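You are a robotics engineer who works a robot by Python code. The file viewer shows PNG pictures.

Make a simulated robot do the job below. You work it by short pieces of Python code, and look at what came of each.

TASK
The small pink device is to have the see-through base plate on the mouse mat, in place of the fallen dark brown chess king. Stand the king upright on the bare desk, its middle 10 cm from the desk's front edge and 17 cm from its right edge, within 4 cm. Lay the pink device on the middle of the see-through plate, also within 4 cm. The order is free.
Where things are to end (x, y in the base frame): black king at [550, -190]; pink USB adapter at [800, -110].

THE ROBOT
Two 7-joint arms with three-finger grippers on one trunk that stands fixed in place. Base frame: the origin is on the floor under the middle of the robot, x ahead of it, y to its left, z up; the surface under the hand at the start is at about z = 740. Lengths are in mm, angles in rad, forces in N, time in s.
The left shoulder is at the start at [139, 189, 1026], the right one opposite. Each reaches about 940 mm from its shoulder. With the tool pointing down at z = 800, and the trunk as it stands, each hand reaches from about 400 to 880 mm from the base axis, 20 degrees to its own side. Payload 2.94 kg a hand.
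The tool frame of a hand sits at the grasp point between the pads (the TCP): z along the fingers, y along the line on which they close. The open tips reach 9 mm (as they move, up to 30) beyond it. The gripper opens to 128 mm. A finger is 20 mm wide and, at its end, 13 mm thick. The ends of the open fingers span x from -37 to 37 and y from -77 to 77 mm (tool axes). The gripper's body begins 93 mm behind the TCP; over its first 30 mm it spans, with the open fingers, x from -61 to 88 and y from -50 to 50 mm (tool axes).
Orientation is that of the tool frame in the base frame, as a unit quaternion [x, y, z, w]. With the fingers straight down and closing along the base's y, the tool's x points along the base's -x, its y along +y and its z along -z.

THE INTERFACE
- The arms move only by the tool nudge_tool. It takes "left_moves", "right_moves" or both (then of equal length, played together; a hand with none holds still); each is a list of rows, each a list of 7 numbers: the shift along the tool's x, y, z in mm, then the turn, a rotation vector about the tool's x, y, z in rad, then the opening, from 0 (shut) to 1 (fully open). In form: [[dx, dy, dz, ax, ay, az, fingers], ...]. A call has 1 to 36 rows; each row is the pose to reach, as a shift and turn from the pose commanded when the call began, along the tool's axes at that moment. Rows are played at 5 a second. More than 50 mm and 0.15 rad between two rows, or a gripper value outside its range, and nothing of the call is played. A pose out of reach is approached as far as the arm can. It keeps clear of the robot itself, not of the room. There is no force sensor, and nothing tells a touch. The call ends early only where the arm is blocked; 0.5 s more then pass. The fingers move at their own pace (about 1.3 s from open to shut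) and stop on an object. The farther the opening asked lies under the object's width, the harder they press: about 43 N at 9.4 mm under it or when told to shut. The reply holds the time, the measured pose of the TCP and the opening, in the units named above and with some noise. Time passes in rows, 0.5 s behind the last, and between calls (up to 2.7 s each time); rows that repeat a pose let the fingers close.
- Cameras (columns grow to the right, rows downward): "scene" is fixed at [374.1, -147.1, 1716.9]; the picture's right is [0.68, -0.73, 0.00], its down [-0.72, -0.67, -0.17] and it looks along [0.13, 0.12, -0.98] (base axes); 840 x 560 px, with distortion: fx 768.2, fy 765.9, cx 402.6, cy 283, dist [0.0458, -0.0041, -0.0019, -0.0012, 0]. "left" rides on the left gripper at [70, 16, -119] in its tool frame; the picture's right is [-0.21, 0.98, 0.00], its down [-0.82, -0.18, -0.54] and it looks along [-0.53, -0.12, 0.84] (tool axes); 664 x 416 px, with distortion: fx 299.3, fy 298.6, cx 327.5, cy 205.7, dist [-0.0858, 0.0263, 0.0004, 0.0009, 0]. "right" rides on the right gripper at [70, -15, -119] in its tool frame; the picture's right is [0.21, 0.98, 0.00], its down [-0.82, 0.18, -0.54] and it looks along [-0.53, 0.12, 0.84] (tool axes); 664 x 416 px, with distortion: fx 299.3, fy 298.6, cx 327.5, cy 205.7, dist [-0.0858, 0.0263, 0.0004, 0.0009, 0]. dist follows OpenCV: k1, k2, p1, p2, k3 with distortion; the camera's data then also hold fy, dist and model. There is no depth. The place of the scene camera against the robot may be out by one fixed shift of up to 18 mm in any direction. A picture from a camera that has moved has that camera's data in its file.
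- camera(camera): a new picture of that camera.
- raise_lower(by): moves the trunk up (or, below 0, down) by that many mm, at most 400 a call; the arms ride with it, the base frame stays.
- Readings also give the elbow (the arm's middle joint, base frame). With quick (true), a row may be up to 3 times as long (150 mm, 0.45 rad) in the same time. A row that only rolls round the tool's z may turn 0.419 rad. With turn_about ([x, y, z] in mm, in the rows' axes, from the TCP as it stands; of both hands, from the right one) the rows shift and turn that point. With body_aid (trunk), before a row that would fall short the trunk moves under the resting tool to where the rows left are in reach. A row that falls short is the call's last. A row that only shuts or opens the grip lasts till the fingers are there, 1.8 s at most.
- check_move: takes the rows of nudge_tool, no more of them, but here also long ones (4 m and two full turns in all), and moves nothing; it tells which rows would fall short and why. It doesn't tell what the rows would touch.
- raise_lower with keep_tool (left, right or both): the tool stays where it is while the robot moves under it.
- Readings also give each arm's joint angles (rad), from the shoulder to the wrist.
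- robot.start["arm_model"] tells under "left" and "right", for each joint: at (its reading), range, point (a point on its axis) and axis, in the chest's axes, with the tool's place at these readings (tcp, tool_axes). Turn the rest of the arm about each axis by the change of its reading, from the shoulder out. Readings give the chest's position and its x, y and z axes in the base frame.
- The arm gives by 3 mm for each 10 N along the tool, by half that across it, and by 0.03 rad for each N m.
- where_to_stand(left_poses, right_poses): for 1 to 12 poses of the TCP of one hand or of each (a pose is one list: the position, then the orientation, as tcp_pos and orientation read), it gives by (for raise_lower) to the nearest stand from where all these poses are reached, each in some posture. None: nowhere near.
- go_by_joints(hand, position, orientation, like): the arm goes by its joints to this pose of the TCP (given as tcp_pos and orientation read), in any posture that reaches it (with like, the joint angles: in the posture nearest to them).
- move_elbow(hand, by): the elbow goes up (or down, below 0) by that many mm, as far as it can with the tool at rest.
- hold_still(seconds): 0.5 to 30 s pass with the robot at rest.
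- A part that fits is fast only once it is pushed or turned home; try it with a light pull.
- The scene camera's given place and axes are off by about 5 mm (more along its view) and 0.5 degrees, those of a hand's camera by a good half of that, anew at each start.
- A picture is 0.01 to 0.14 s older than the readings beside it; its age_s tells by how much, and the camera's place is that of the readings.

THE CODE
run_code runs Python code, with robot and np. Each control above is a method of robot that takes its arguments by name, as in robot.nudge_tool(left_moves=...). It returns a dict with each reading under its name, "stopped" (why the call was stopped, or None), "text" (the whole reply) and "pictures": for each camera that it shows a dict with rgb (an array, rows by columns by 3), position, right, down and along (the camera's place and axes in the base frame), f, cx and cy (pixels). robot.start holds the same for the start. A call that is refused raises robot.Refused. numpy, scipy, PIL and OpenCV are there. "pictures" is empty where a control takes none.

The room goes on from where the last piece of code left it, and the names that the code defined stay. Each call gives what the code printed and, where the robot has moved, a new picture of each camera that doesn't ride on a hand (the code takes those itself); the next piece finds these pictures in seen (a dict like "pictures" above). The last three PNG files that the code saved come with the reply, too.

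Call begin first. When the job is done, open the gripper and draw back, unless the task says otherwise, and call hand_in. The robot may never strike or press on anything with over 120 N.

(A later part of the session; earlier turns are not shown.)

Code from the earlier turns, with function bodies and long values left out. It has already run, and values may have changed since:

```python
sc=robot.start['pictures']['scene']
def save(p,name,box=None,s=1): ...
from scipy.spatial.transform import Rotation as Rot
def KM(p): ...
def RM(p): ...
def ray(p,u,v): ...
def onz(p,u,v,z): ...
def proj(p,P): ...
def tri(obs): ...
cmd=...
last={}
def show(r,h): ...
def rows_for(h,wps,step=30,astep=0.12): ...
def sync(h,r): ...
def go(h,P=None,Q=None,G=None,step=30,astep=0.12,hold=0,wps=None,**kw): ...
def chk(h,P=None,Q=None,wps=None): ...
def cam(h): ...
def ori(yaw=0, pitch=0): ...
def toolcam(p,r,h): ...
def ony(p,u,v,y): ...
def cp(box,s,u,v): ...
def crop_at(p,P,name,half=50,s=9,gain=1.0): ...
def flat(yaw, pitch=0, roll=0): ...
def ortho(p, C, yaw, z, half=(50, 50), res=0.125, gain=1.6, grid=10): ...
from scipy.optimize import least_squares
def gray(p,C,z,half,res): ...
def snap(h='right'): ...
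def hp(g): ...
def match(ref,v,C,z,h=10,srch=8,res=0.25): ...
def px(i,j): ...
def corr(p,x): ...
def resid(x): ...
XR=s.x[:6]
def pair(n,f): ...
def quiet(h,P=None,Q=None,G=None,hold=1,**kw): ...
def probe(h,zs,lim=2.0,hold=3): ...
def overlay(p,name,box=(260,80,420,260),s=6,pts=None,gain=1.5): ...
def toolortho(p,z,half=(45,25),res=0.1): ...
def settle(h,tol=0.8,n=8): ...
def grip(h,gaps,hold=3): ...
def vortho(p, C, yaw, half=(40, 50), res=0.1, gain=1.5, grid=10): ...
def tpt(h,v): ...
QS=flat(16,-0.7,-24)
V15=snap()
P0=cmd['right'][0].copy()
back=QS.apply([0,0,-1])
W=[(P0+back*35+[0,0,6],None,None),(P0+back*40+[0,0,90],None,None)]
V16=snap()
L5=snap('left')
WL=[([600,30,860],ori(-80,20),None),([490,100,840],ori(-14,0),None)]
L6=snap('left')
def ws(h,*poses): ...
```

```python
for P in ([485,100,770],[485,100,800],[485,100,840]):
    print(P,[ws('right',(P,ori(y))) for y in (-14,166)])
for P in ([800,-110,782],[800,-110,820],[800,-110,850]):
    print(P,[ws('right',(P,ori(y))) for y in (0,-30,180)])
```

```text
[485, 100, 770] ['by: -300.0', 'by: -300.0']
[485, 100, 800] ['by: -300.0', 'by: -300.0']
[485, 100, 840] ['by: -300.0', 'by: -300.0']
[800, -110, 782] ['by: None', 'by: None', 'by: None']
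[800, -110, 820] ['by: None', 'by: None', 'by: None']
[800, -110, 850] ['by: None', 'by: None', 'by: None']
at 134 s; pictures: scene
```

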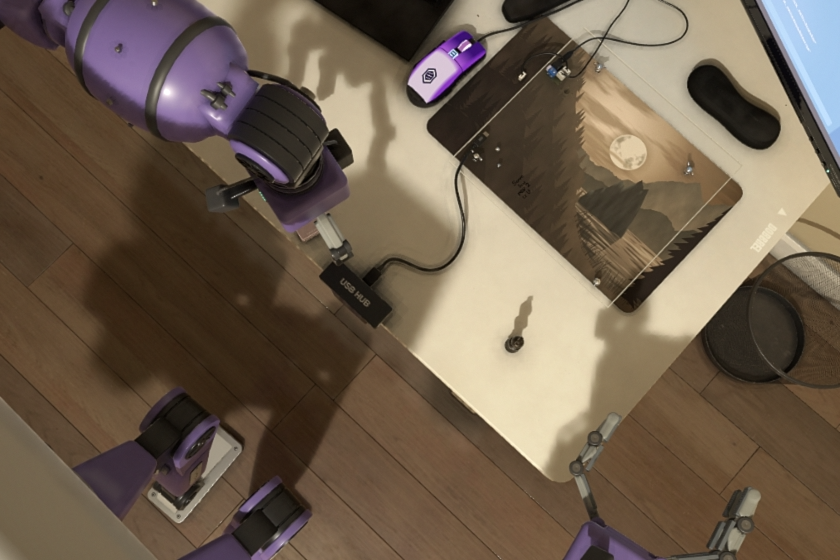

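```python
AM=robot.start['arm_model']
def fk(h,q,chest):
    m=AM[h];Rm=np.eye(3);t=np.zeros(3);pts=[]
    for i in range(7):
        a=np.array(m['axis'][i]);p=np.array(m['point'][i]);pts.append(Rm@p+t)
        Ri=Rot.from_rotvec(a/np.linalg.norm(a)*(q[i]-m['at'][i])).as_matrix()
        t=t+Rm@(p-Ri@p);Rm=Rm@Ri
    cp_,ca=chest;CA=np.array(ca).T
    return CA@(Rm@np.array(m['tcp'])+t)+cp_,CA@Rm@np.array(m['tool_axes']).T,[CA@p+cp_ for p in pts]
r=last['r'];CH1=(np.array(r['chest position']),r['chest axes']);CH0=(np.array(robot.start['chest position']),robot.start['chest axes'])
print(fk('left',r['left_joint angles'],CH1)[:2],r['left_tcp_pos'])
def ik(h,P,Q,chest,q0):
    rg=np.array(AM[h]['range']);q0=np.clip(q0,rg[:,0]+.02,rg[:,1]-.02)
    def f(q):
        p,Rm,_=fk(h,q,chest);return np.r_[p-P,200*Rot.from_matrix(Q.as_matrix().T@Rm).as_rotvec(),0.3*(q-q0)]
    s=least_squares(f,q0,bounds=(rg[:,0]+.01,rg[:,1]-.01));return s.x.round(2),np.linalg.norm(s.fun[:6]).round(1),fk(h,s.x,chest)[2][3].round()
for ch in (CH1,CH0):
    print(ch[0],fk('left',r['left_joint angles'],ch)[2][1:3])
    for P in ([800,-110,782],[800,-110,830],[785,-95,782],[785,-95,815]):
        print('L',P,ik('left',P,ori(-30),ch,[2.1,0.5,-1,0.8,1.7,-1.7,0.9]))
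        print('R',P,ik('right',P,ori(0),ch,[2.0,0.9,-1.1,1.2,-1.67,1.67,-2.3]))
    print('R pink',ik('right',[485,100,770],ori(-14),ch,[2.0,0.9,-1.1,1.9,-1.67,1.67,-2.3]))
print(ws('right',([740,-110,800],ori(20))),ws('right',([700,-200,800],ori(-30))))
```

```text
(array([490.299,  98.661, 839.987]), array([[-0.97 ,  0.242, -0.   ],
       [ 0.242,  0.97 ,  0.001],
       [ 0.001,  0.001, -1.   ]])) [490.5, 97.1, 841.3]
[  73.     0.4 1096.1] [array([ 121.018,  191.275, 1093.351]), array([ 198.731,  267.733, 1087.407])]
L [800, -110, 782] (array([ 2.13,  0.12, -1.45,  0.18,  1.66, -1.34, -0.01]), np.float64(27.4), array([ 454.,   43., 1059.]))
R [800, -110, 782] (array([ 1.96,  0.6 , -1.17,  0.61, -1.73,  1.5 , -2.71]), np.float64(0.0), array([ 483., -222., 1047.]))
L [800, -110, 830] (array([ 2.2 ,  0.14, -1.45,  0.18,  1.68, -1.42, -0.01]), np.float64(24.9), array([ 456.,   42., 1084.]))
R [800, -110, 830] (array([ 2.02,  0.64, -1.16,  0.66, -1.72,  1.58, -2.69]), np.float64(0.0), array([ 484., -229., 1071.]))
L [785, -95, 782] (array([ 2.13,  0.13, -1.45,  0.18,  1.66, -1.39, -0.02]), np.float64(14.6), array([ 456.,   46., 1059.]))
R [785, -95, 782] (array([ 1.94,  0.64, -1.17,  0.75, -1.73,  1.51, -2.61]), np.float64(0.0), array([ 480., -238., 1044.]))
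L [785, -95, 815] (array([ 2.17,  0.14, -1.44,  0.18,  1.67, -1.44, -0.03]), np.float64(12.7), array([ 457.,   45., 1076.]))
R [785, -95, 815] (array([ 1.98,  0.66, -1.16,  0.78, -1.72,  1.56, -2.6 ]), np.float64(0.0), array([ 482., -243., 1060.]))
R pink (array([ 1.8 ,  0.59, -1.2 ,  1.84, -1.85,  1.66, -1.29]), np.float64(0.0), array([ 468., -236.,  988.]))
[  90.5    0.1 1025.4] [array([ 138.275,  190.964, 1019.531]), array([ 215.452,  267.405, 1008.539])]
L [800, -110, 782] (array([ 2.29,  0.15, -1.44,  0.18,  1.67, -1.49, -0.01]), np.float64(13.7), array([ 473.,   38., 1025.]))
R [800, -110, 782] (array([ 2.07,  0.74, -1.14,  0.84, -1.71,  1.63, -2.59]), np.float64(0.0), array([ 498., -260., 1005.]))
L [800, -110, 830] (array([ 2.36,  0.17, -1.45,  0.18,  1.69, -1.56, -0.01]), np.float64(14.3), array([ 473.,   38., 1050.]))
R [800, -110, 830] (array([ 2.14,  0.75, -1.13,  0.83, -1.7 ,  1.7 , -2.59]), np.float64(0.0), array([ 499., -258., 1030.]))
L [785, -95, 782] (array([ 2.28,  0.16, -1.32,  0.18,  1.55, -1.56, -0.02]), np.float64(1.0), array([ 475.,   41., 1025.]))
R [785, -95, 782] (array([ 2.06,  0.76, -1.14,  0.94, -1.71,  1.64, -2.51]), np.float64(0.0), array([ 496., -268., 1002.]))
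L [785, -95, 815] (array([ 2.33,  0.17, -1.32,  0.18,  1.57, -1.6 , -0.02]), np.float64(1.1), array([ 475.,   41., 1042.]))
R [785, -95, 815] (array([ 2.1 ,  0.77, -1.13,  0.94, -1.7 ,  1.68, -2.51]), np.float64(0.0), array([ 497., -267., 1019.]))
R pink (array([ 1.97,  0.63, -1.15,  1.93, -1.71,  1.73, -1.2 ]), np.float64(0.0), array([ 497., -234.,  959.]))
by: -200.0 by: -200.0
at 134 s; pictures: scene
```

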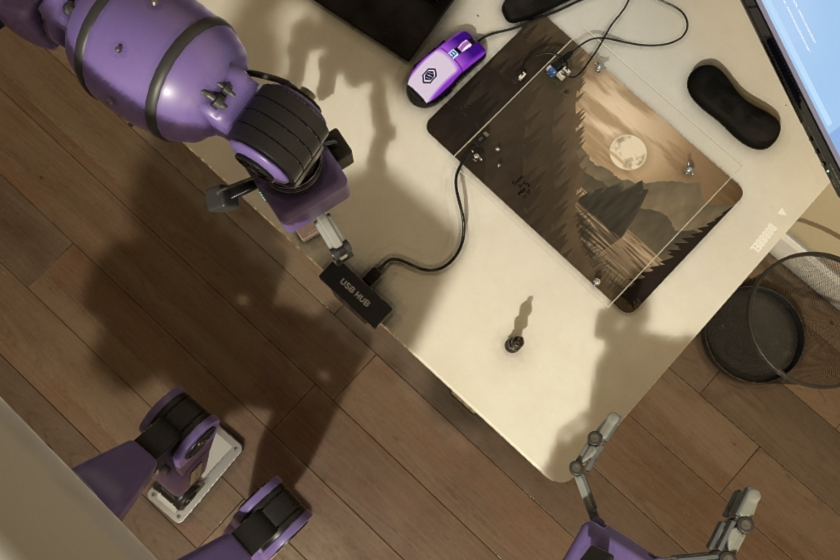

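```python
cL=L6
for n,(u,v) in dict(a=(470,155),b=(509,149),c=(524,241),d=(489,247)).items(): print(n,onz(cL,u/1.5,v/1.5,752))
WL=[([500,130,930],None,None),([520,380,980],ori(10),None)]
chk('left',wps=WL)
go('left',wps=WL,step=25,hold=1)
chk('right',[580,-420,1020],flat(10,15,0))
go('right',[580,-420,1020],flat(10,15,0),step=20,hold=2)
r=last['r'];CH=(np.array(r['chest position']),r['chest axes']);q0=np.array(r['right_joint angles'])
q1=ik('right',[564,-380,1000],ori(0),CH,robot.start['right_joint angles']);print(q1)
for s_ in np.linspace(0,1,11):
    p,Rm,pts=fk('right',q0+(q1[0]-q0)*s_,CH);print(p.round(),Rm[:,2].round(2),pts[3].round(),pts[5].round())
```

```text
a [466.638  97.788 752.   ]
b [472.171 114.986 752.   ]
c [517.071 102.199 752.   ]
d [512.154  84.784 752.   ]
every row is in reach
left t 137.6 pos [519.9, 379.1, 982.2] q [-0.088, 0.996, 0.001, -0.001] gap 127.8 J [1.714, 1.843, -0.909, 1.901, 1.848, -1.656, 0.735] elb [220.4, 530.2, 1180.7] STOP None
   err [-0.1 -0.9  2.2] [0.002 0.002 0.002]
every row is in reach
right t 139.3 pos [577.9, -420.7, 1018.3] q [0.79, 0.071, 0.606, -0.053] gap 127.7 J [0.333, 0.934, 0.801, 2.222, -2.018, 0.956, 0.065] elb [87.2, -497.7, 874.7] STOP None
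   err [-2.1 -0.7 -1.7] [-0.002  0.     0.003]
(array([ 1.62,  1.66, -0.68,  1.72, -1.4 ,  1.82, -2.6 ]), np.float64(0.0), array([ 270., -520., 1149.]))
[ 579. -422. 1020.] [ 0.95  0.17 -0.26] [  88. -498.  875.] [ 353. -462. 1081.]
[ 607. -369. 1004.] [ 0.89  0.29 -0.36] [ 134. -505.  888.] [ 396. -438. 1089.]
[ 624. -323.  990.] [ 0.8   0.38 -0.47] [ 175. -509.  907.] [ 434. -414. 1101.]
[ 633. -289.  977.] [ 0.7   0.42 -0.58] [ 211. -512.  931.] [ 467. -389. 1115.]
[ 635. -268.  967.] [ 0.59  0.42 -0.68] [ 241. -513.  960.] [ 494. -368. 1130.]
[ 632. -260.  960.] [ 0.49  0.38 -0.78] [ 263. -514.  992.] [ 516. -352. 1146.]
[ 627. -266.  957.] [ 0.39  0.32 -0.86] [ 279. -515. 1025.] [ 534. -342. 1163.]
[ 618. -284.  960.] [ 0.3   0.23 -0.93] [ 287. -515. 1059.] [ 548. -339. 1181.]
[ 605. -311.  969.] [ 0.2   0.14 -0.97] [ 288. -516. 1091.] [ 558. -344. 1200.]
[ 589. -343.  983.] [ 0.11  0.06 -0.99] [ 283. -518. 1122.] [ 564. -358. 1219.]
[ 567. -379. 1001.] [ 0.01  0.   -1.  ] [ 271. -520. 1148.] [ 565. -379. 1239.]
at 139 s; pictures: scene
```

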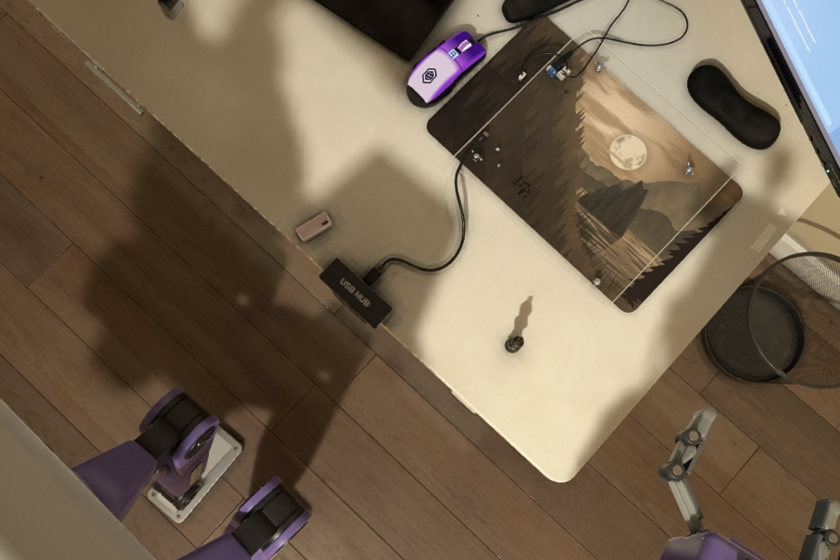

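```python
r=robot.go_by_joints(hand='right',position=[564,-380,1000],orientation=[0,1,0,0],like=[float(a) for a in q1[0]]);show(r,'right')
r=robot.raise_lower(by=-70);print(r['text'])
sync('left',r);sync('right',r)
W=[([540,-100,930],ori(-5),None),([490,100,900],ori(-16),None),([490,100,830],ori(-16),None)]
chk('right',wps=W+[([490,100,770],ori(-16),None),([490,100,850],ori(-16),None),([800,-110,850],ori(-16),None),([800,-110,782],ori(-16),None)])
```

```text
right t 143.1 pos [564.0, -380.8, 1001.7] q [0.001, 1.0, 0.001, -0.002] gap 127.7 J [1.63, 1.667, -0.688, 1.717, -1.391, 1.829, -2.602] elb [271.3, -518.1, 1147.0] STOP None
t: 144.5
left_tcp_pos: [520.6, 379.4, 911.9]
left_orientation: [-0.088, 0.996, 0.001, 0.002]
left_finger_gap: 127.8
left_joint angles: [1.25, 1.874, -0.38, 1.927, 1.857, -1.656, 0.752]
left_elbow: [220.2, 536.6, 1112.7]
right_tcp_pos: [562.9, -380.2, 931.5]
right_orientation: [0.001, 1.0, 0.001, -0.001]
right_finger_gap: 127.7
right_joint angles: [1.405, 1.623, -0.332, 1.761, -1.447, 1.92, -2.569]
right_elbow: [281.5, -524.2, 1050.1]
trunk travel left (down, up): [-231.0, 317.0]
chest position: [88.1, 0.7, 1033.3]
chest axes: [[0.7895, 0.0, -0.6138], [0.0, 1.0, 0.0], [0.6138, 0.0, 0.7895]]
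every row is in reach
at 145 s; pictures: scene
```

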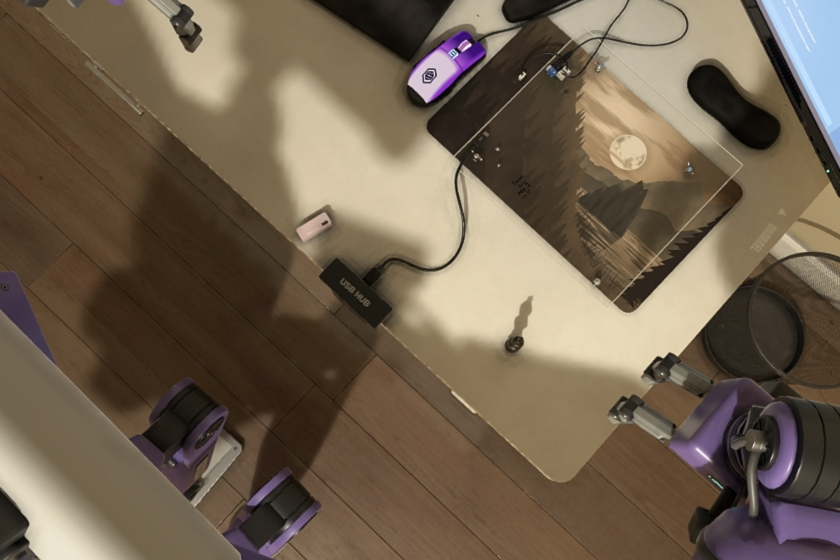

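```python
go('right',wps=W[:2],step=22,hold=1)
go('right',[492,98,830],ori(-16),0.7,step=12,hold=6)
P1=snap();save(P1,'r.png',s=1.5)
go('right',[535,86,815],ori(-16),0.7,step=10,hold=6)
P2=snap()
D0=np.array([492,100,750.])
save(np.vstack([np.hstack([ortho(corr(v,XR),D0,-16,z,(35,20),0.125,gain=1.2) for v in (P1,P2)]) for z in (746,750,754)]),'a.png')
```

```text
right t 149.8 pos [489.2, 101.5, 895.8] q [0.137, 0.991, -0.003, 0.002] gap 127.7 J [2.251, 0.7, -1.155, 1.876, -1.428, 1.737, -1.175] elb [495.5, -233.2, 1072.7] STOP None
   err [-0.8  1.5 -4.2] [-0.006 -0.003  0.005]
right t 152.2 pos [493.2, 96.2, 827.0] q [0.137, 0.991, -0.003, 0.002] gap 89.5 J [2.157, 0.698, -1.234, 1.906, -1.543, 1.653, -1.183] elb [495.6, -237.8, 1036.0] STOP None
   err [ 1.2 -1.8 -3. ] [-0.006 -0.003  0.005]
right t 154.5 pos [535.6, 85.5, 812.5] q [0.137, 0.991, -0.003, 0.002] gap 89.5 J [2.129, 0.719, -1.246, 1.799, -1.576, 1.637, -1.318] elb [500.9, -247.9, 1031.2] STOP None
   err [ 0.6 -0.5 -2.5] [-0.006 -0.003  0.005]
at 155 s; pictures: scene, r.png, a.png
```

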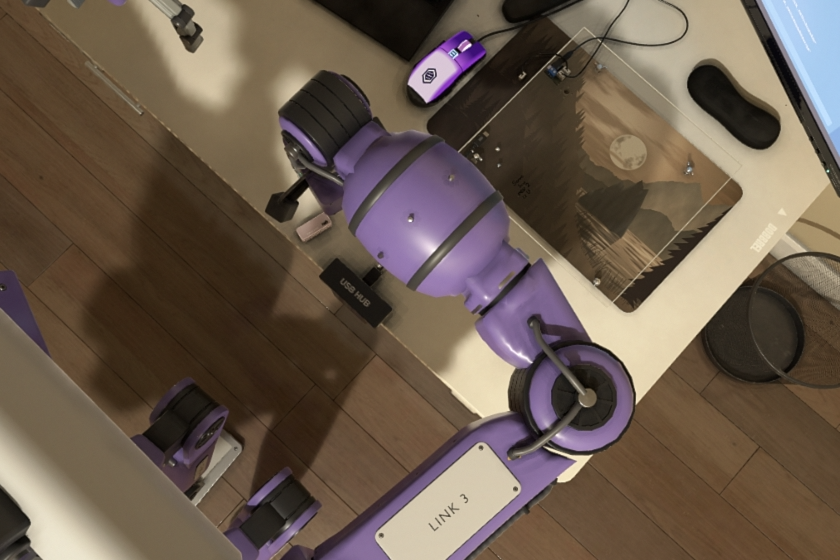

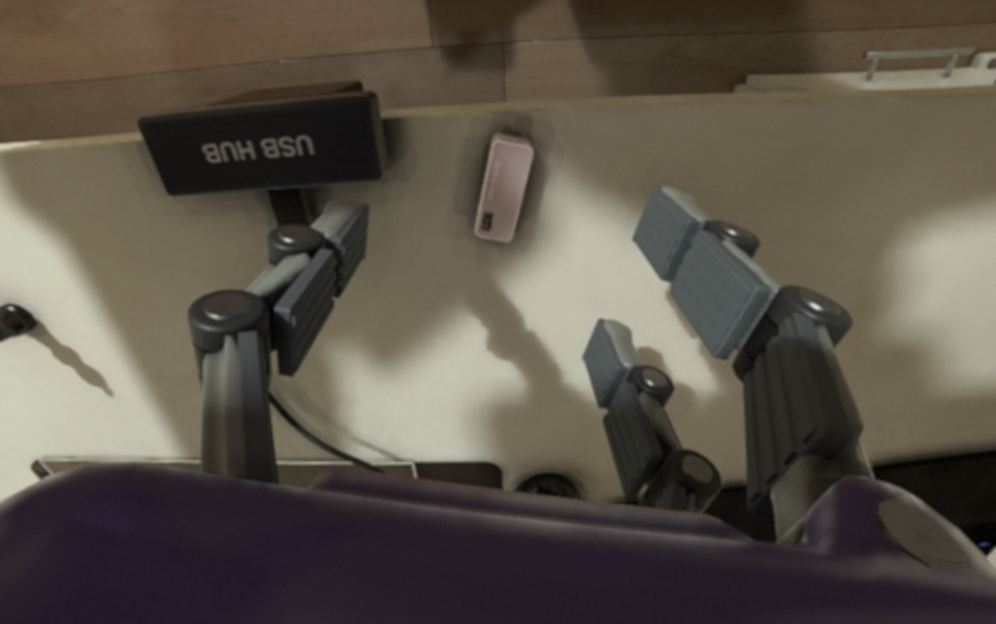

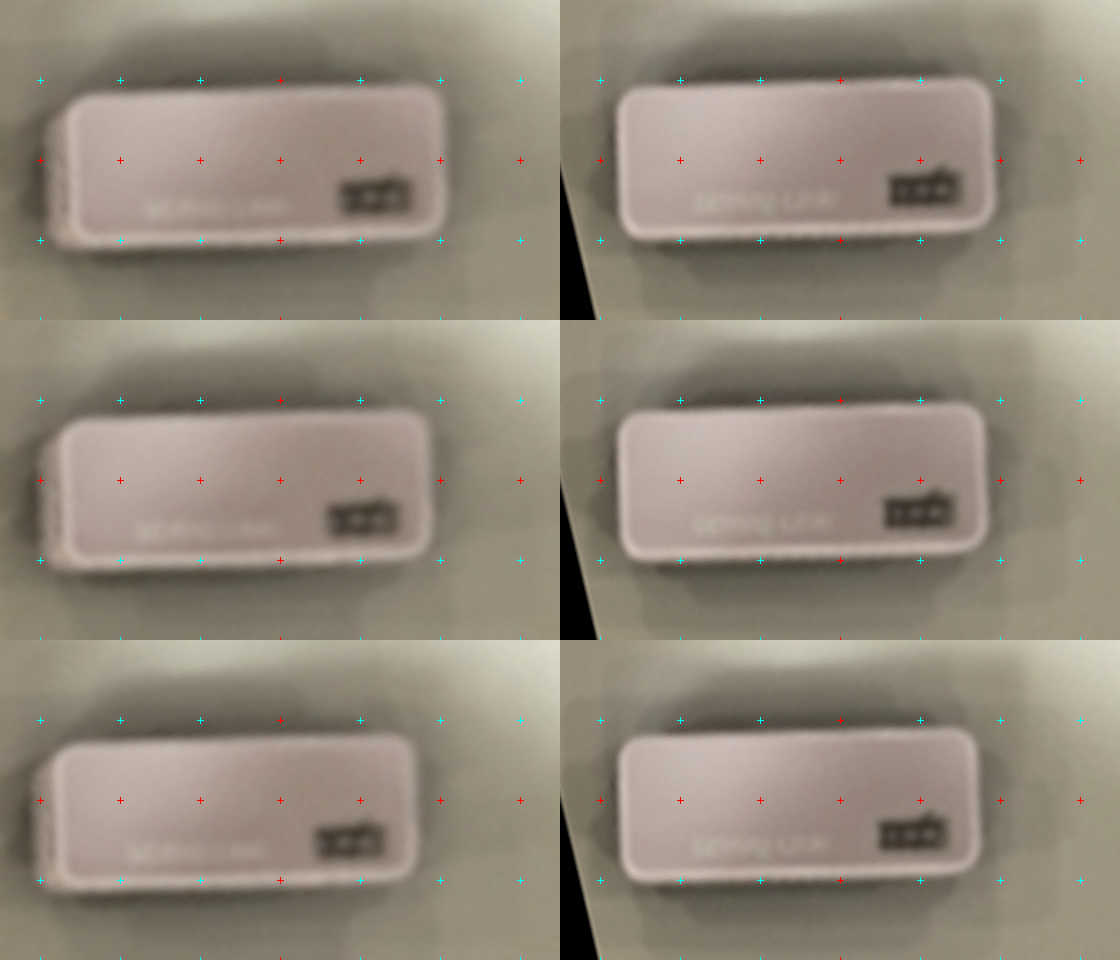

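```python
ud=np.array([np.cos(np.radians(-16)),np.sin(np.radians(-16)),0]);vd=np.array([-ud[1],ud[0],0])
DC=D0-4.7*ud-0.4*vd;print(DC)
QD=ori(-14.3)
go('right',[DC[0],DC[1],805],QD,38/128,step=10,hold=4)
go('right',[DC[0],DC[1],780],step=5,hold=5)
def servo(h,target,tol=0.9,n=6):
    target=np.array(target,float)
    for i in range(n):
        r=quiet(h,hold=3);e=np.array(r[h+'_tcp_pos'])-target
        print('  ',r[h+'_tcp_pos'],e)
        if np.abs(e).max()<tol:break
        quiet(h,cmd[h][0]-0.6*e,hold=2)
    return r
servo('right',[DC[0],DC[1],778])
P3=snap();overlay(P3,'a.png',gain=1.2)
save(toolortho(P3,last['r']['right_tcp_pos'][2]-751.5),'b.png')
```

```text
[487.372 100.911 750.   ]
right t 156.6 pos [488.0, 101.5, 801.9] q [0.123, 0.992, 0.001, 0.0] gap 38.1 J [2.115, 0.682, -1.253, 1.915, -1.592, 1.627, -1.196] elb [497.3, -235.3, 1021.2] STOP None
   err [ 0.628  0.589 -3.1  ] [ 0.002 -0.     0.003]
right t 158.7 pos [487.3, 99.9, 777.4] q [0.123, 0.992, 0.001, 0.0] gap 38.1 J [2.08, 0.675, -1.279, 1.918, -1.637, 1.6, -1.196] elb [499.9, -236.6, 1004.1] STOP None
   err [-0.072 -1.011 -2.6  ] [ 0.002 -0.     0.003]
   [487.3, 99.9, 777.5] [-0.072 -1.011 -0.5  ]
   [488.2, 101.3, 778.2] [0.828 0.389 0.2  ]
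at 161 s; pictures: scene, a.png, b.png
```

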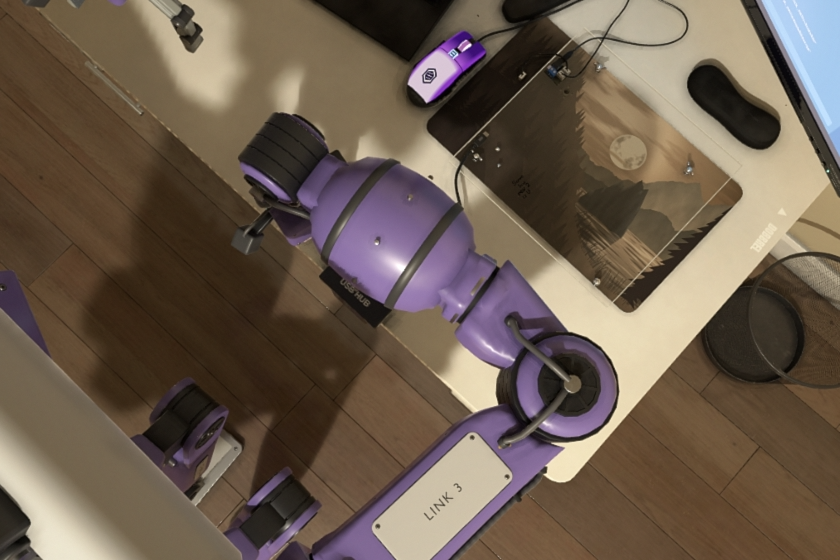

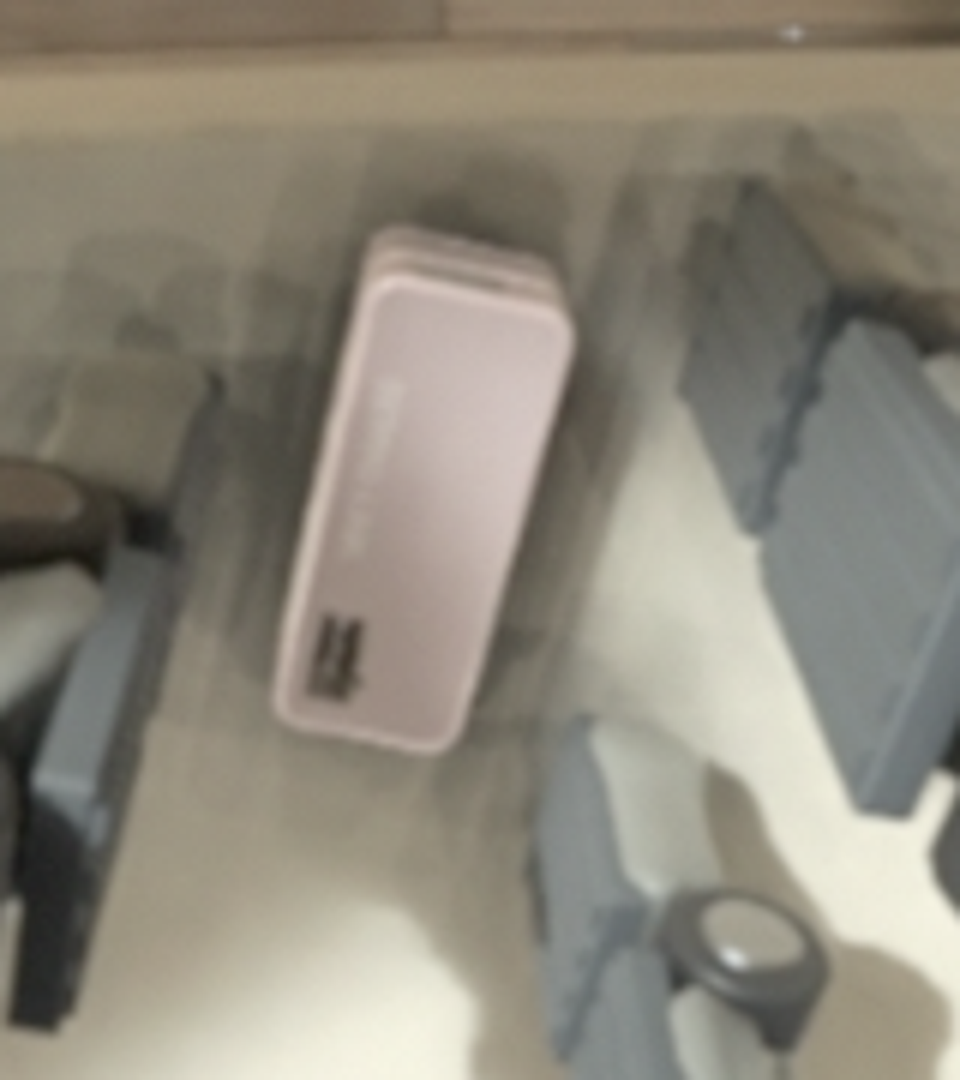

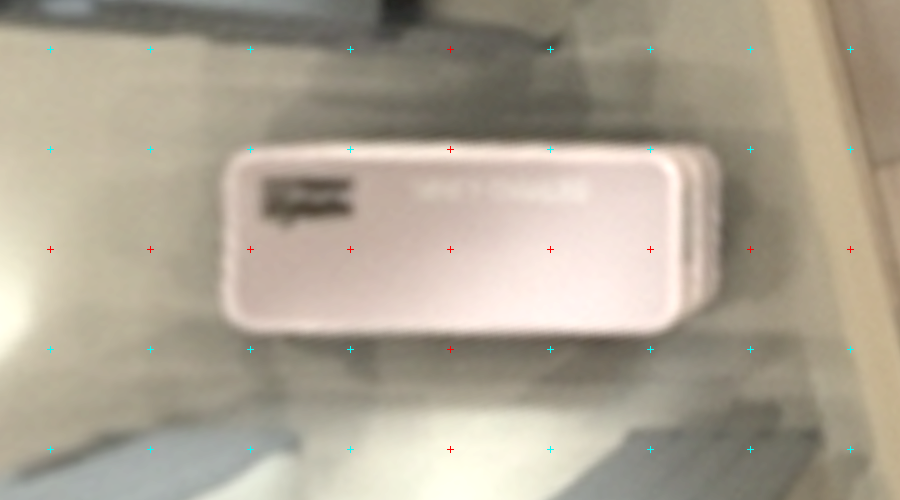

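```python
T=DC+1.4*ud-0.5*vd;T[2]=770.6
quiet('right',cmd['right'][0]+[0.5,-0.8,-7.0],step=2,hold=3)
servo('right',T)
grip('right',[32,27,22,18,13.5],hold=4)
P4=snap()
go('right',cmd['right'][0]+[0,0,15],step=4,hold=8)
P5=snap();overlay(P5,'a.png',gain=1.2)
save(np.vstack([toolortho(P4,19),toolortho(P5,19)]),'b.png')
```

```text
[486.9, 99.9, 769.9] [-1.68  -0.144 -0.7  ]
   [488.5, 98.7, 771.5] [-0.08  -1.344  0.9  ]
   [489.7, 100.6, 770.5] [ 1.12   0.556 -0.1  ]
   [489.7, 100.6, 770.5] [ 1.12   0.556 -0.1  ]
   [488.1, 100.1, 770.6] [-0.48   0.056  0.   ]
right t 173.0 pos [488.0, 100.2, 770.6] q [0.124, 0.992, 0.001, 0.0] gap 18.2 J [2.07, 0.674, -1.286, 1.913, -1.649, 1.593, -1.201] elb [498.9, -237.1, 1002.0] STOP None
right t 175.5 pos [487.1, 100.6, 784.9] q [0.124, 0.992, 0.001, 0.0] gap 18.2 J [2.087, 0.675, -1.271, 1.916, -1.625, 1.609, -1.196] elb [496.1, -238.4, 1012.8] STOP None
   err [-0.526 -0.344 -3.4  ] [ 0.002 -0.     0.001]
at 176 s; pictures: scene, a.png, b.png
```

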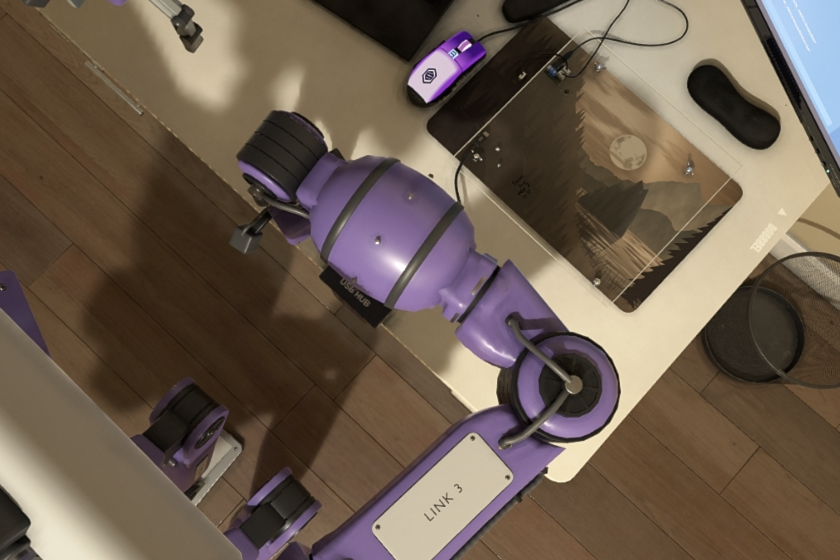

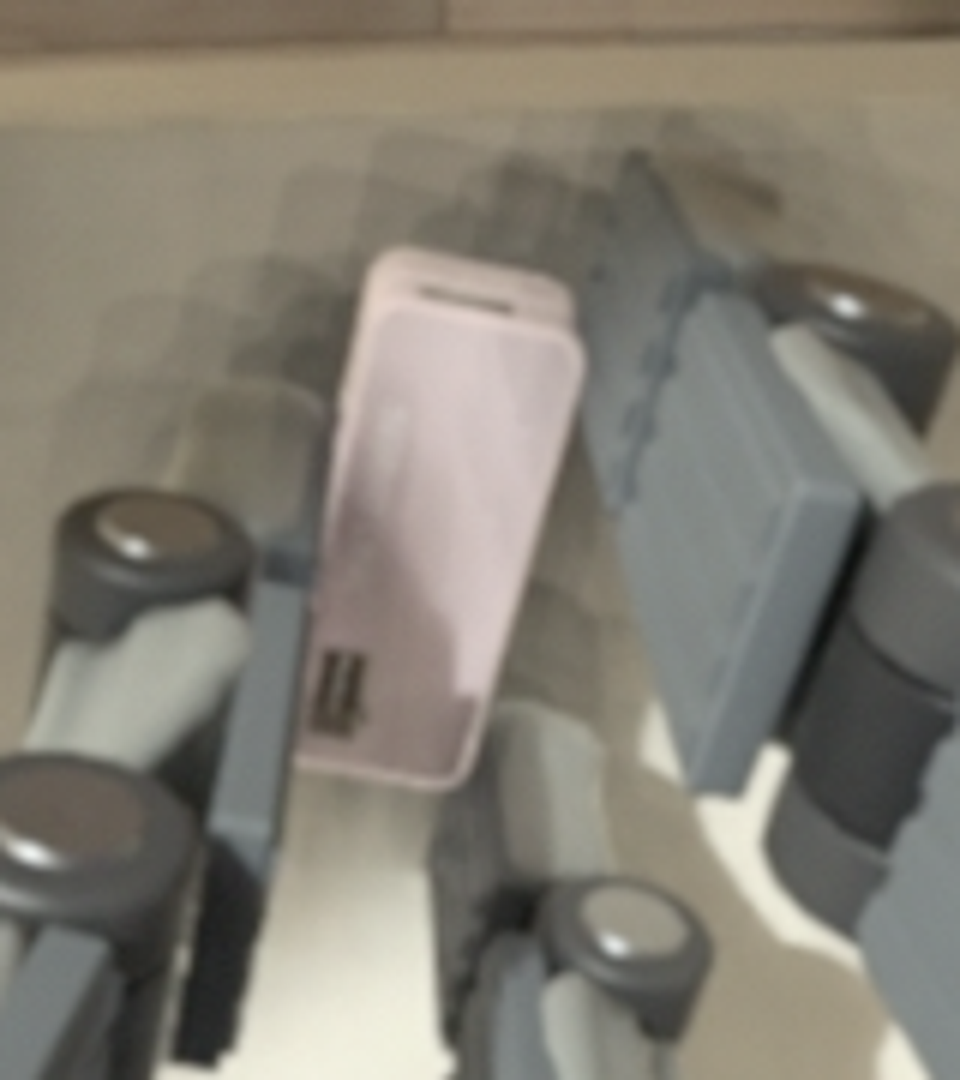

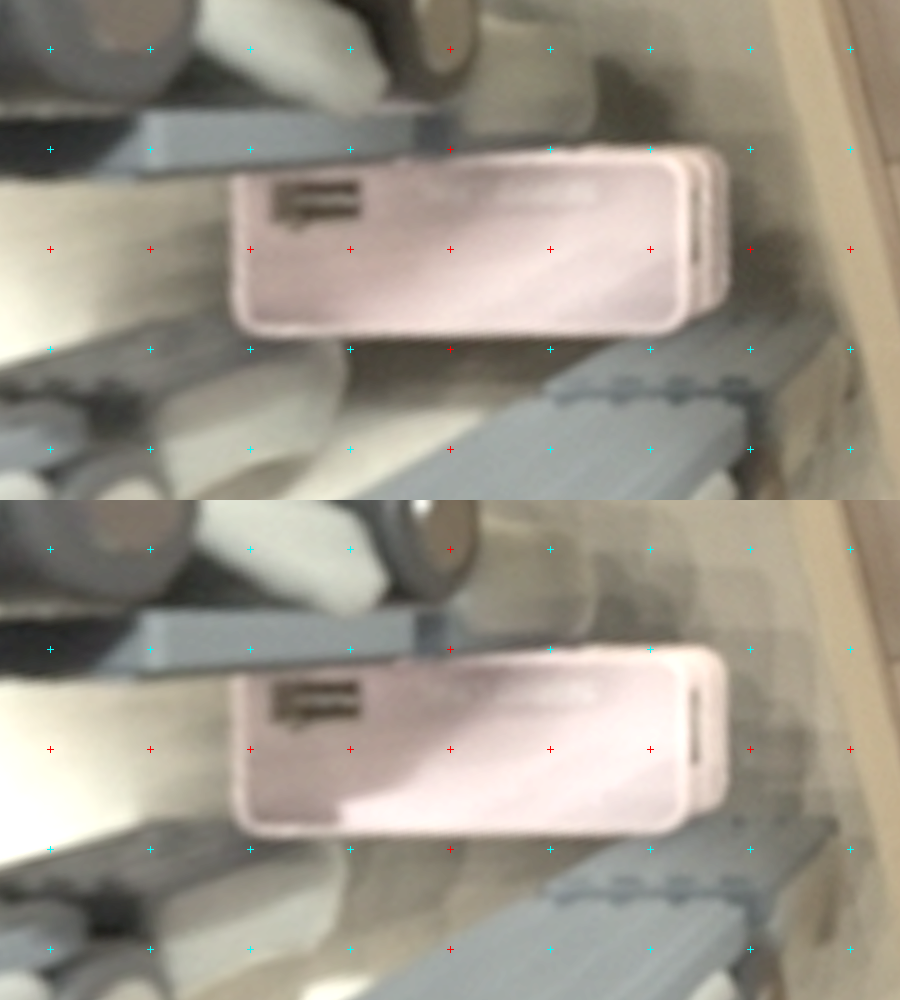

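```python
W=[([500,95,840],None,None),([800,-112,840],None,None)]
chk('right',wps=W+[([800,-112,782],None,None)])
go('right',wps=W,step=15,hold=2)
go('right',[800,-112,796],step=7,hold=5)
P6=snap();save(P6,'r.png',s=1.5)
save(np.vstack([toolortho(P5,19),toolortho(P6,19)]),'b.png')
```

```text
every row is in reach
right t 181.8 pos [801.1, -112.3, 839.1] q [0.123, 0.992, -0.001, 0.004] gap 18.2 J [2.175, 0.754, -1.229, 0.81, -1.62, 1.658, -2.354] elb [497.4, -256.0, 1049.5] STOP None
   err [ 1.1 -0.3 -0.9] [-0.003 -0.008  0.003]
right t 184.3 pos [801.2, -111.5, 793.0] q [0.123, 0.992, -0.001, 0.004] gap 18.2 J [2.114, 0.74, -1.239, 0.815, -1.634, 1.593, -2.351] elb [495.7, -258.1, 1025.8] STOP None
   err [ 1.2  0.5 -3. ] [-0.003 -0.008  0.003]
at 184 s; pictures: scene, r.png, b.png
```

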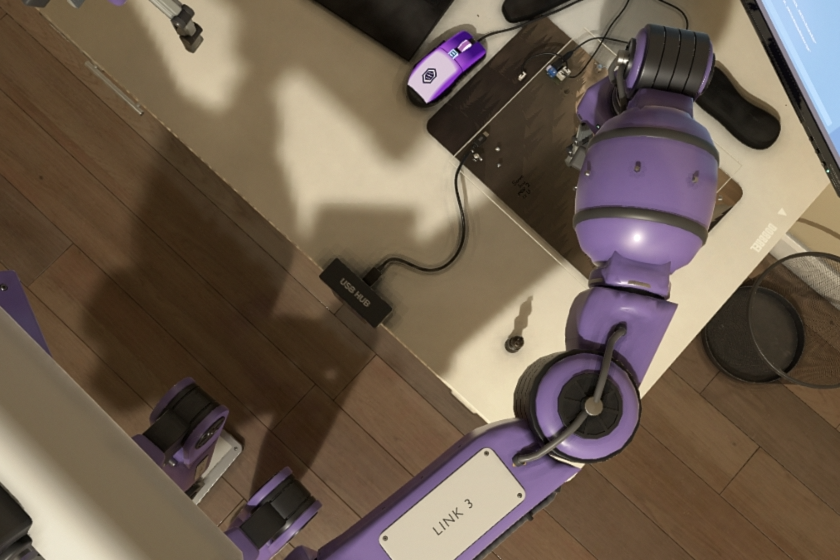

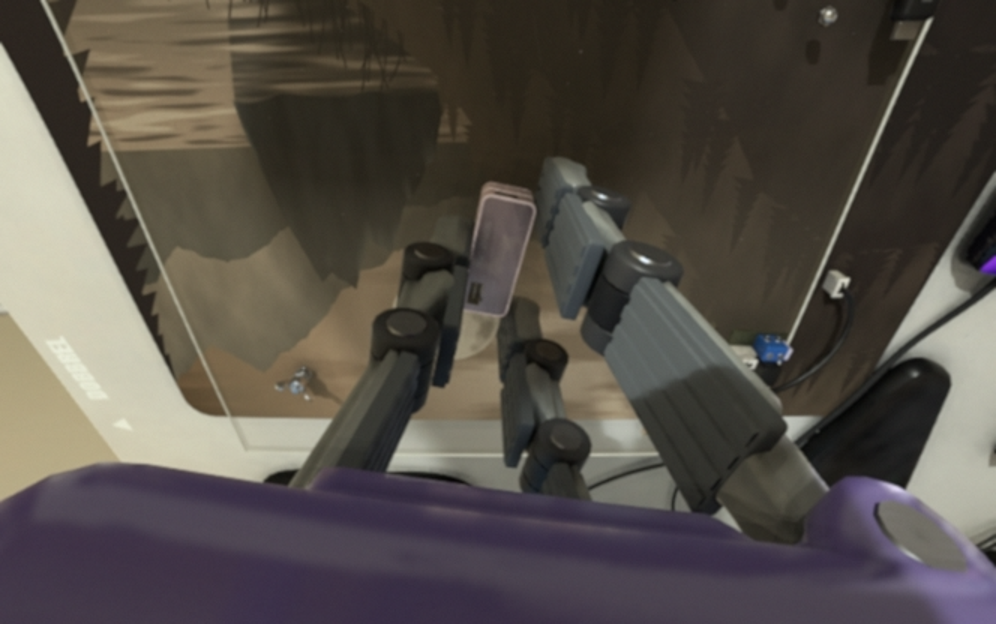

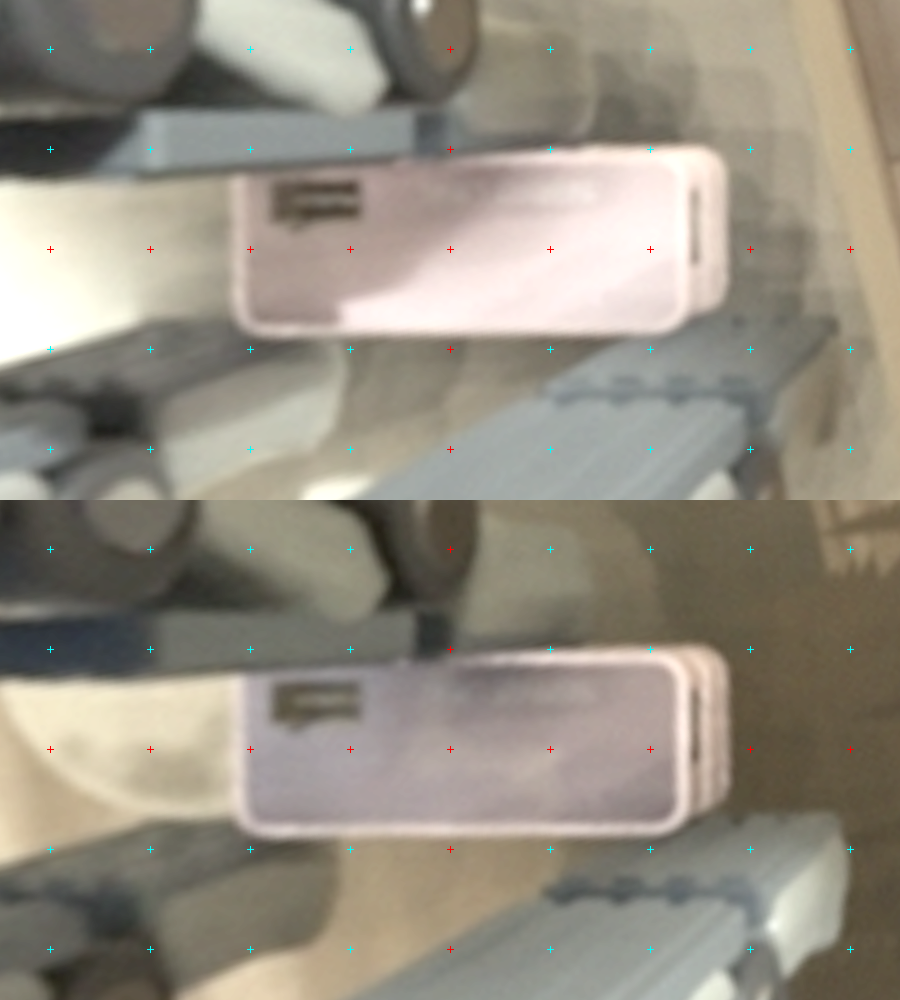

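```python
for z in (790,787.5,786,785,784,783,782):
    r=quiet('right',[800,-112,z],step=2,hold=4);m=r['right_tcp_pos'];print(z,m,round(m[2]-z,1),r['right_finger_gap'])
    if m[2]<783.6 and m[2]-z>-1.2:break
```

```text
790 [800.5, -112.1, 788.4] -1.6 18.2
787.5 [799.7, -112.3, 786.3] -1.2 18.2
786 [800.0, -111.0, 785.1] -0.9 18.2
785 [800.0, -111.0, 785.2] 0.2 18.2
784 [800.4, -112.0, 782.6] -1.4 18.2
783 [800.5, -111.1, 781.5] -1.5 18.2
782 [800.5, -111.1, 781.5] -0.5 18.2
at 193 s; pictures: scene
```

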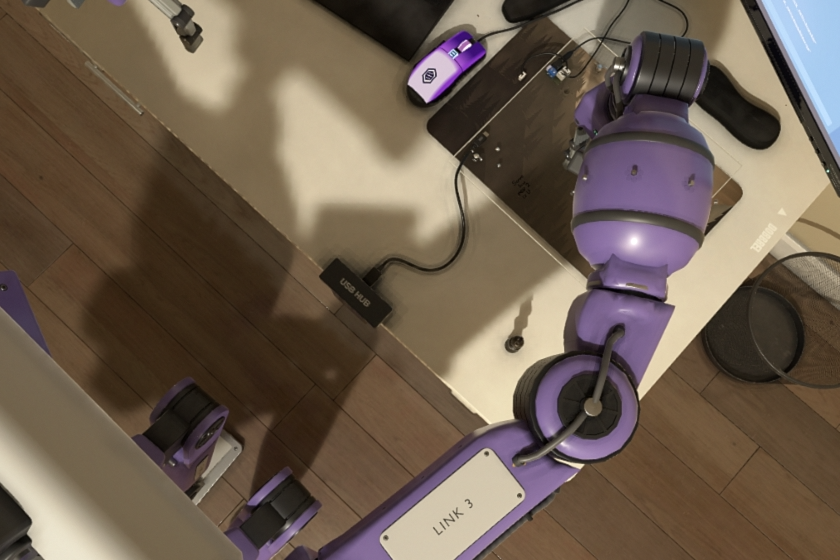

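```python
grip('right',[17,20.5,25,32,42,55],hold=2)
go('right',[800,-112,815],step=6,hold=1)
go('right',[760,-120,900],G=1.0,step=15,hold=5)
P7=snap();save(P7,'r.png',s=1.5)
save(ortho(corr(P7,XR),[800,-110],0,763.5,(50,50),0.2,gain=1.3),'a.png')
go('right',[600,-230,960],ori(0),step=20,hold=5)
P8=snap();save(P8,'r2.png',s=1.5)
go('right',[564,-380,990],ori(0),step=20,hold=3)
```

```text
right t 195.6 pos [801.1, -112.4, 780.4] q [0.124, 0.992, -0.002, 0.001] gap 54.8 J [2.096, 0.74, -1.241, 0.82, -1.637, 1.578, -2.349] elb [496.4, -257.9, 1016.9] STOP None
right t 197.2 pos [801.8, -111.8, 815.2] q [0.124, 0.992, -0.001, 0.001] gap 54.8 J [2.142, 0.749, -1.234, 0.815, -1.625, 1.625, -2.353] elb [494.9, -258.1, 1036.6] STOP None
   err [1.8 0.2 0.2] [-0.002 -0.002  0.001]
right t 199.7 pos [759.6, -119.8, 898.3] q [0.124, 0.992, -0.001, 0.003] gap 127.8 J [2.21, 0.901, -1.189, 1.08, -1.567, 1.756, -2.213] elb [482.7, -303.0, 1074.9] STOP None
   err [-0.4  0.2 -1.7] [-0.003 -0.006  0.001]
right t 203.0 pos [600.0, -228.2, 958.2] q [0.001, 1.0, -0.001, -0.001] gap 127.8 J [2.159, 1.431, -1.07, 1.768, -1.337, 1.84, -2.253] elb [374.1, -462.8, 1102.3] STOP None
   err [ 0.   1.8 -1.8] [-0.002  0.002 -0.002]
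right t 205.4 pos [564.6, -381.9, 990.7] q [0.001, 1.0, -0.001, -0.001] gap 127.8 J [2.117, 1.747, -1.059, 1.709, -1.3, 1.873, -2.613] elb [274.2, -517.5, 1123.4] STOP None
   err [ 0.6 -1.9  0.7] [-0.002  0.002 -0.002]
at 205 s; pictures: scene, r.png, a.png, r2.png
```

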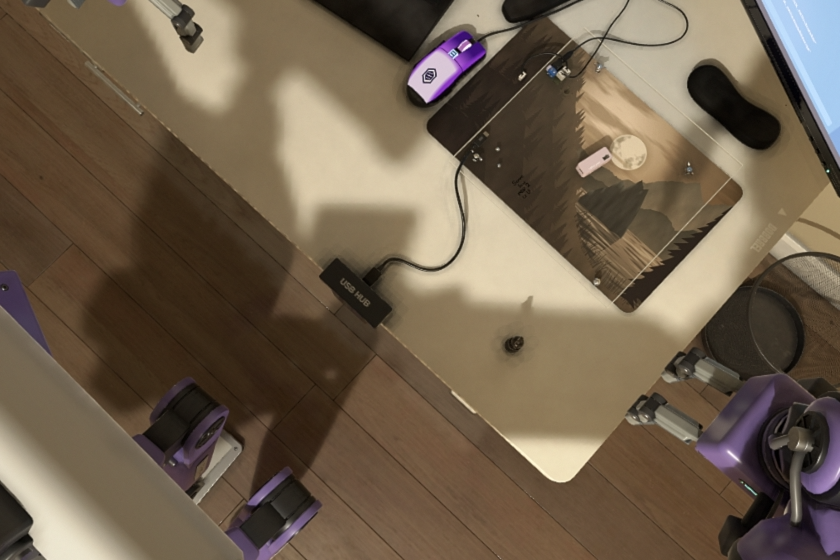

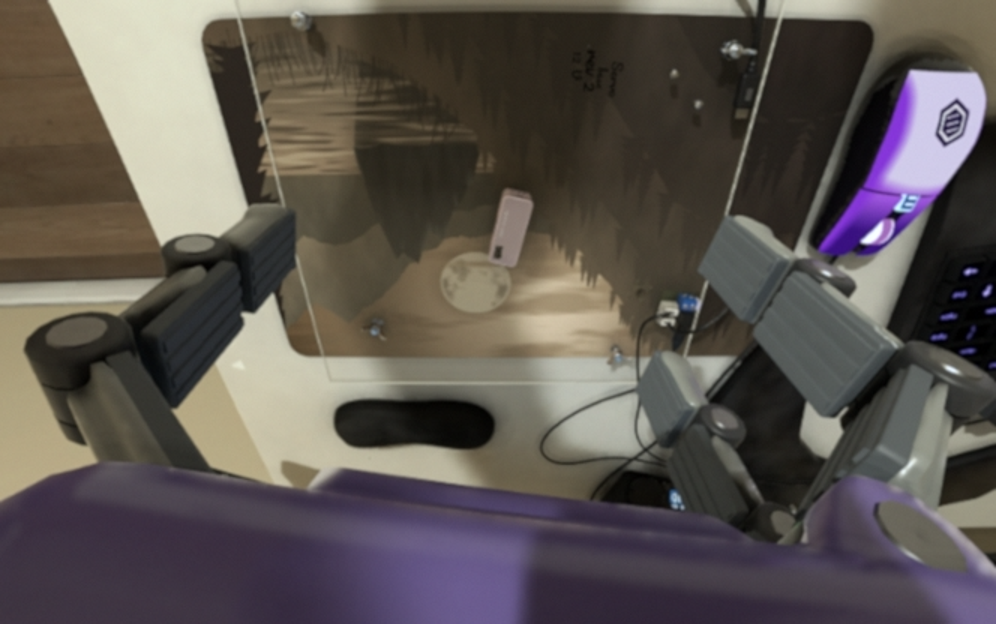

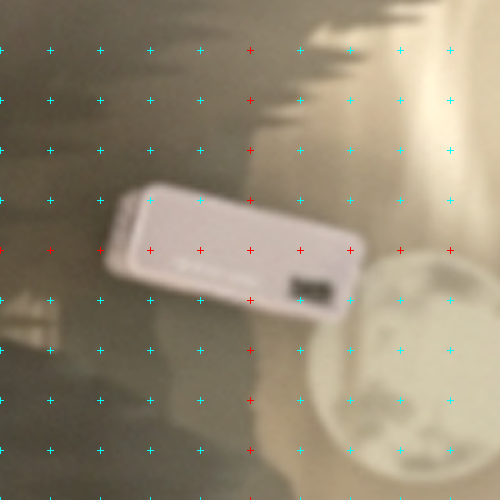

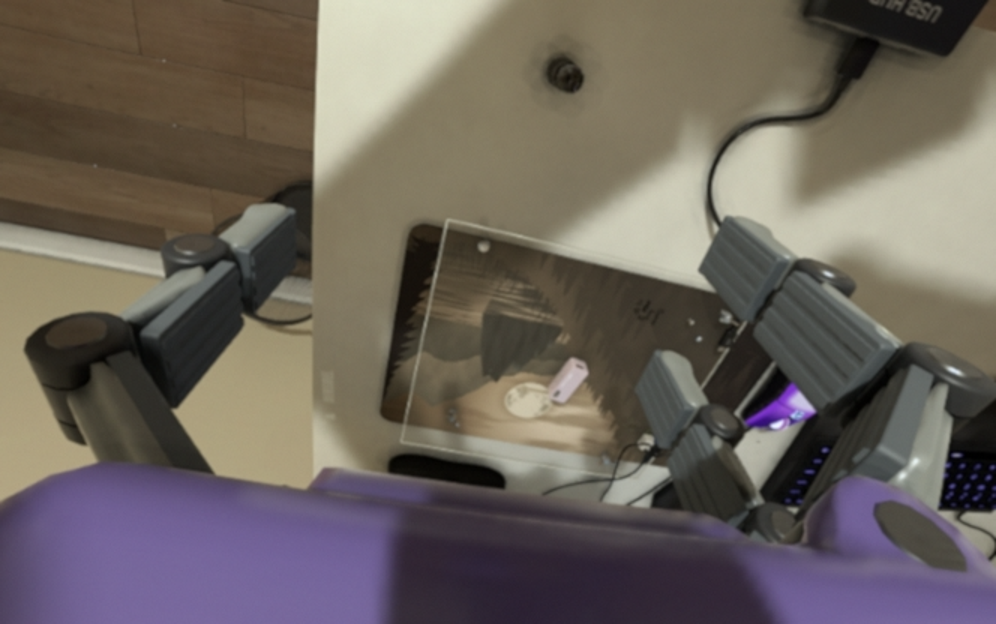

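```python
c8=corr(P8,XR)
print('king base',onz(c8,561/1.5,71/1.5,740),'tip',tri([(corr(V15,XR),546/1.5,224/1.5),(corr(V16,XR),421/1.5,329/1.5),(L5,463/1.5*-1+663,415-310/1.5)])[0])
print('right edge',onz(c8,317/1.5,50/1.5,740))
print('pink',onz(corr(P7,XR),511/1.5,231/1.5,763.5))
r=robot.hold_still(seconds=2);s2=robot.camera(camera='scene')['pictures']['scene']
save(np.hstack([sc['rgb'][:420,270:790],s2['rgb'][:420,270:790]]),'a.png',s=1.3)
```

```text
king base [ 546.831 -193.002  740.   ] tip [ 543.969 -196.014  803.048]
right edge [ 568.993 -356.188  740.   ]
pink [ 798.371 -109.596  763.5  ]
at 207 s; pictures: scene, a.png
```

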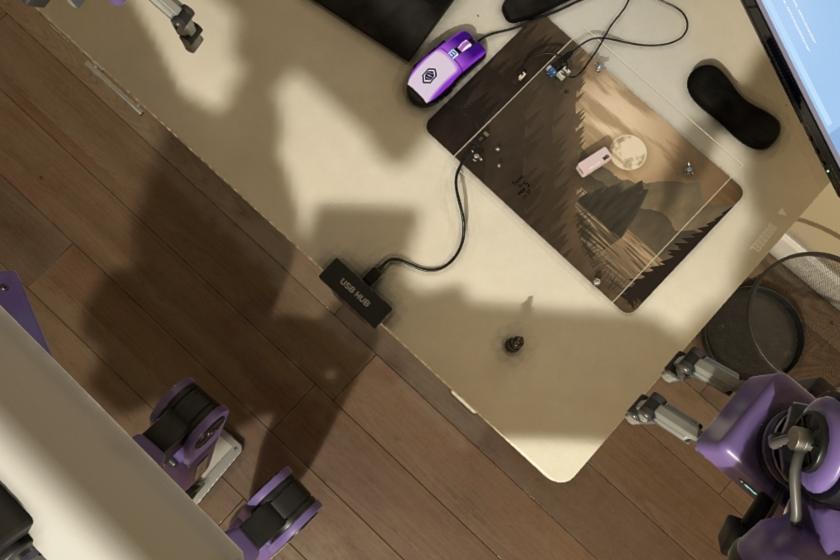

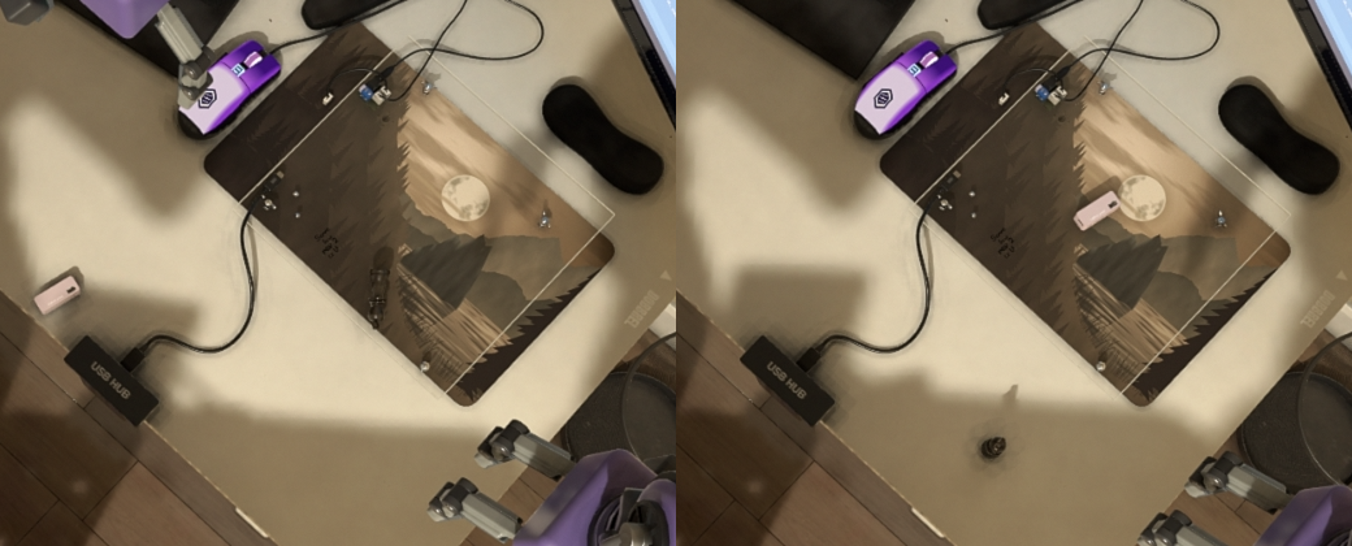

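Request:
hand_in()

```text
Handed in.
```

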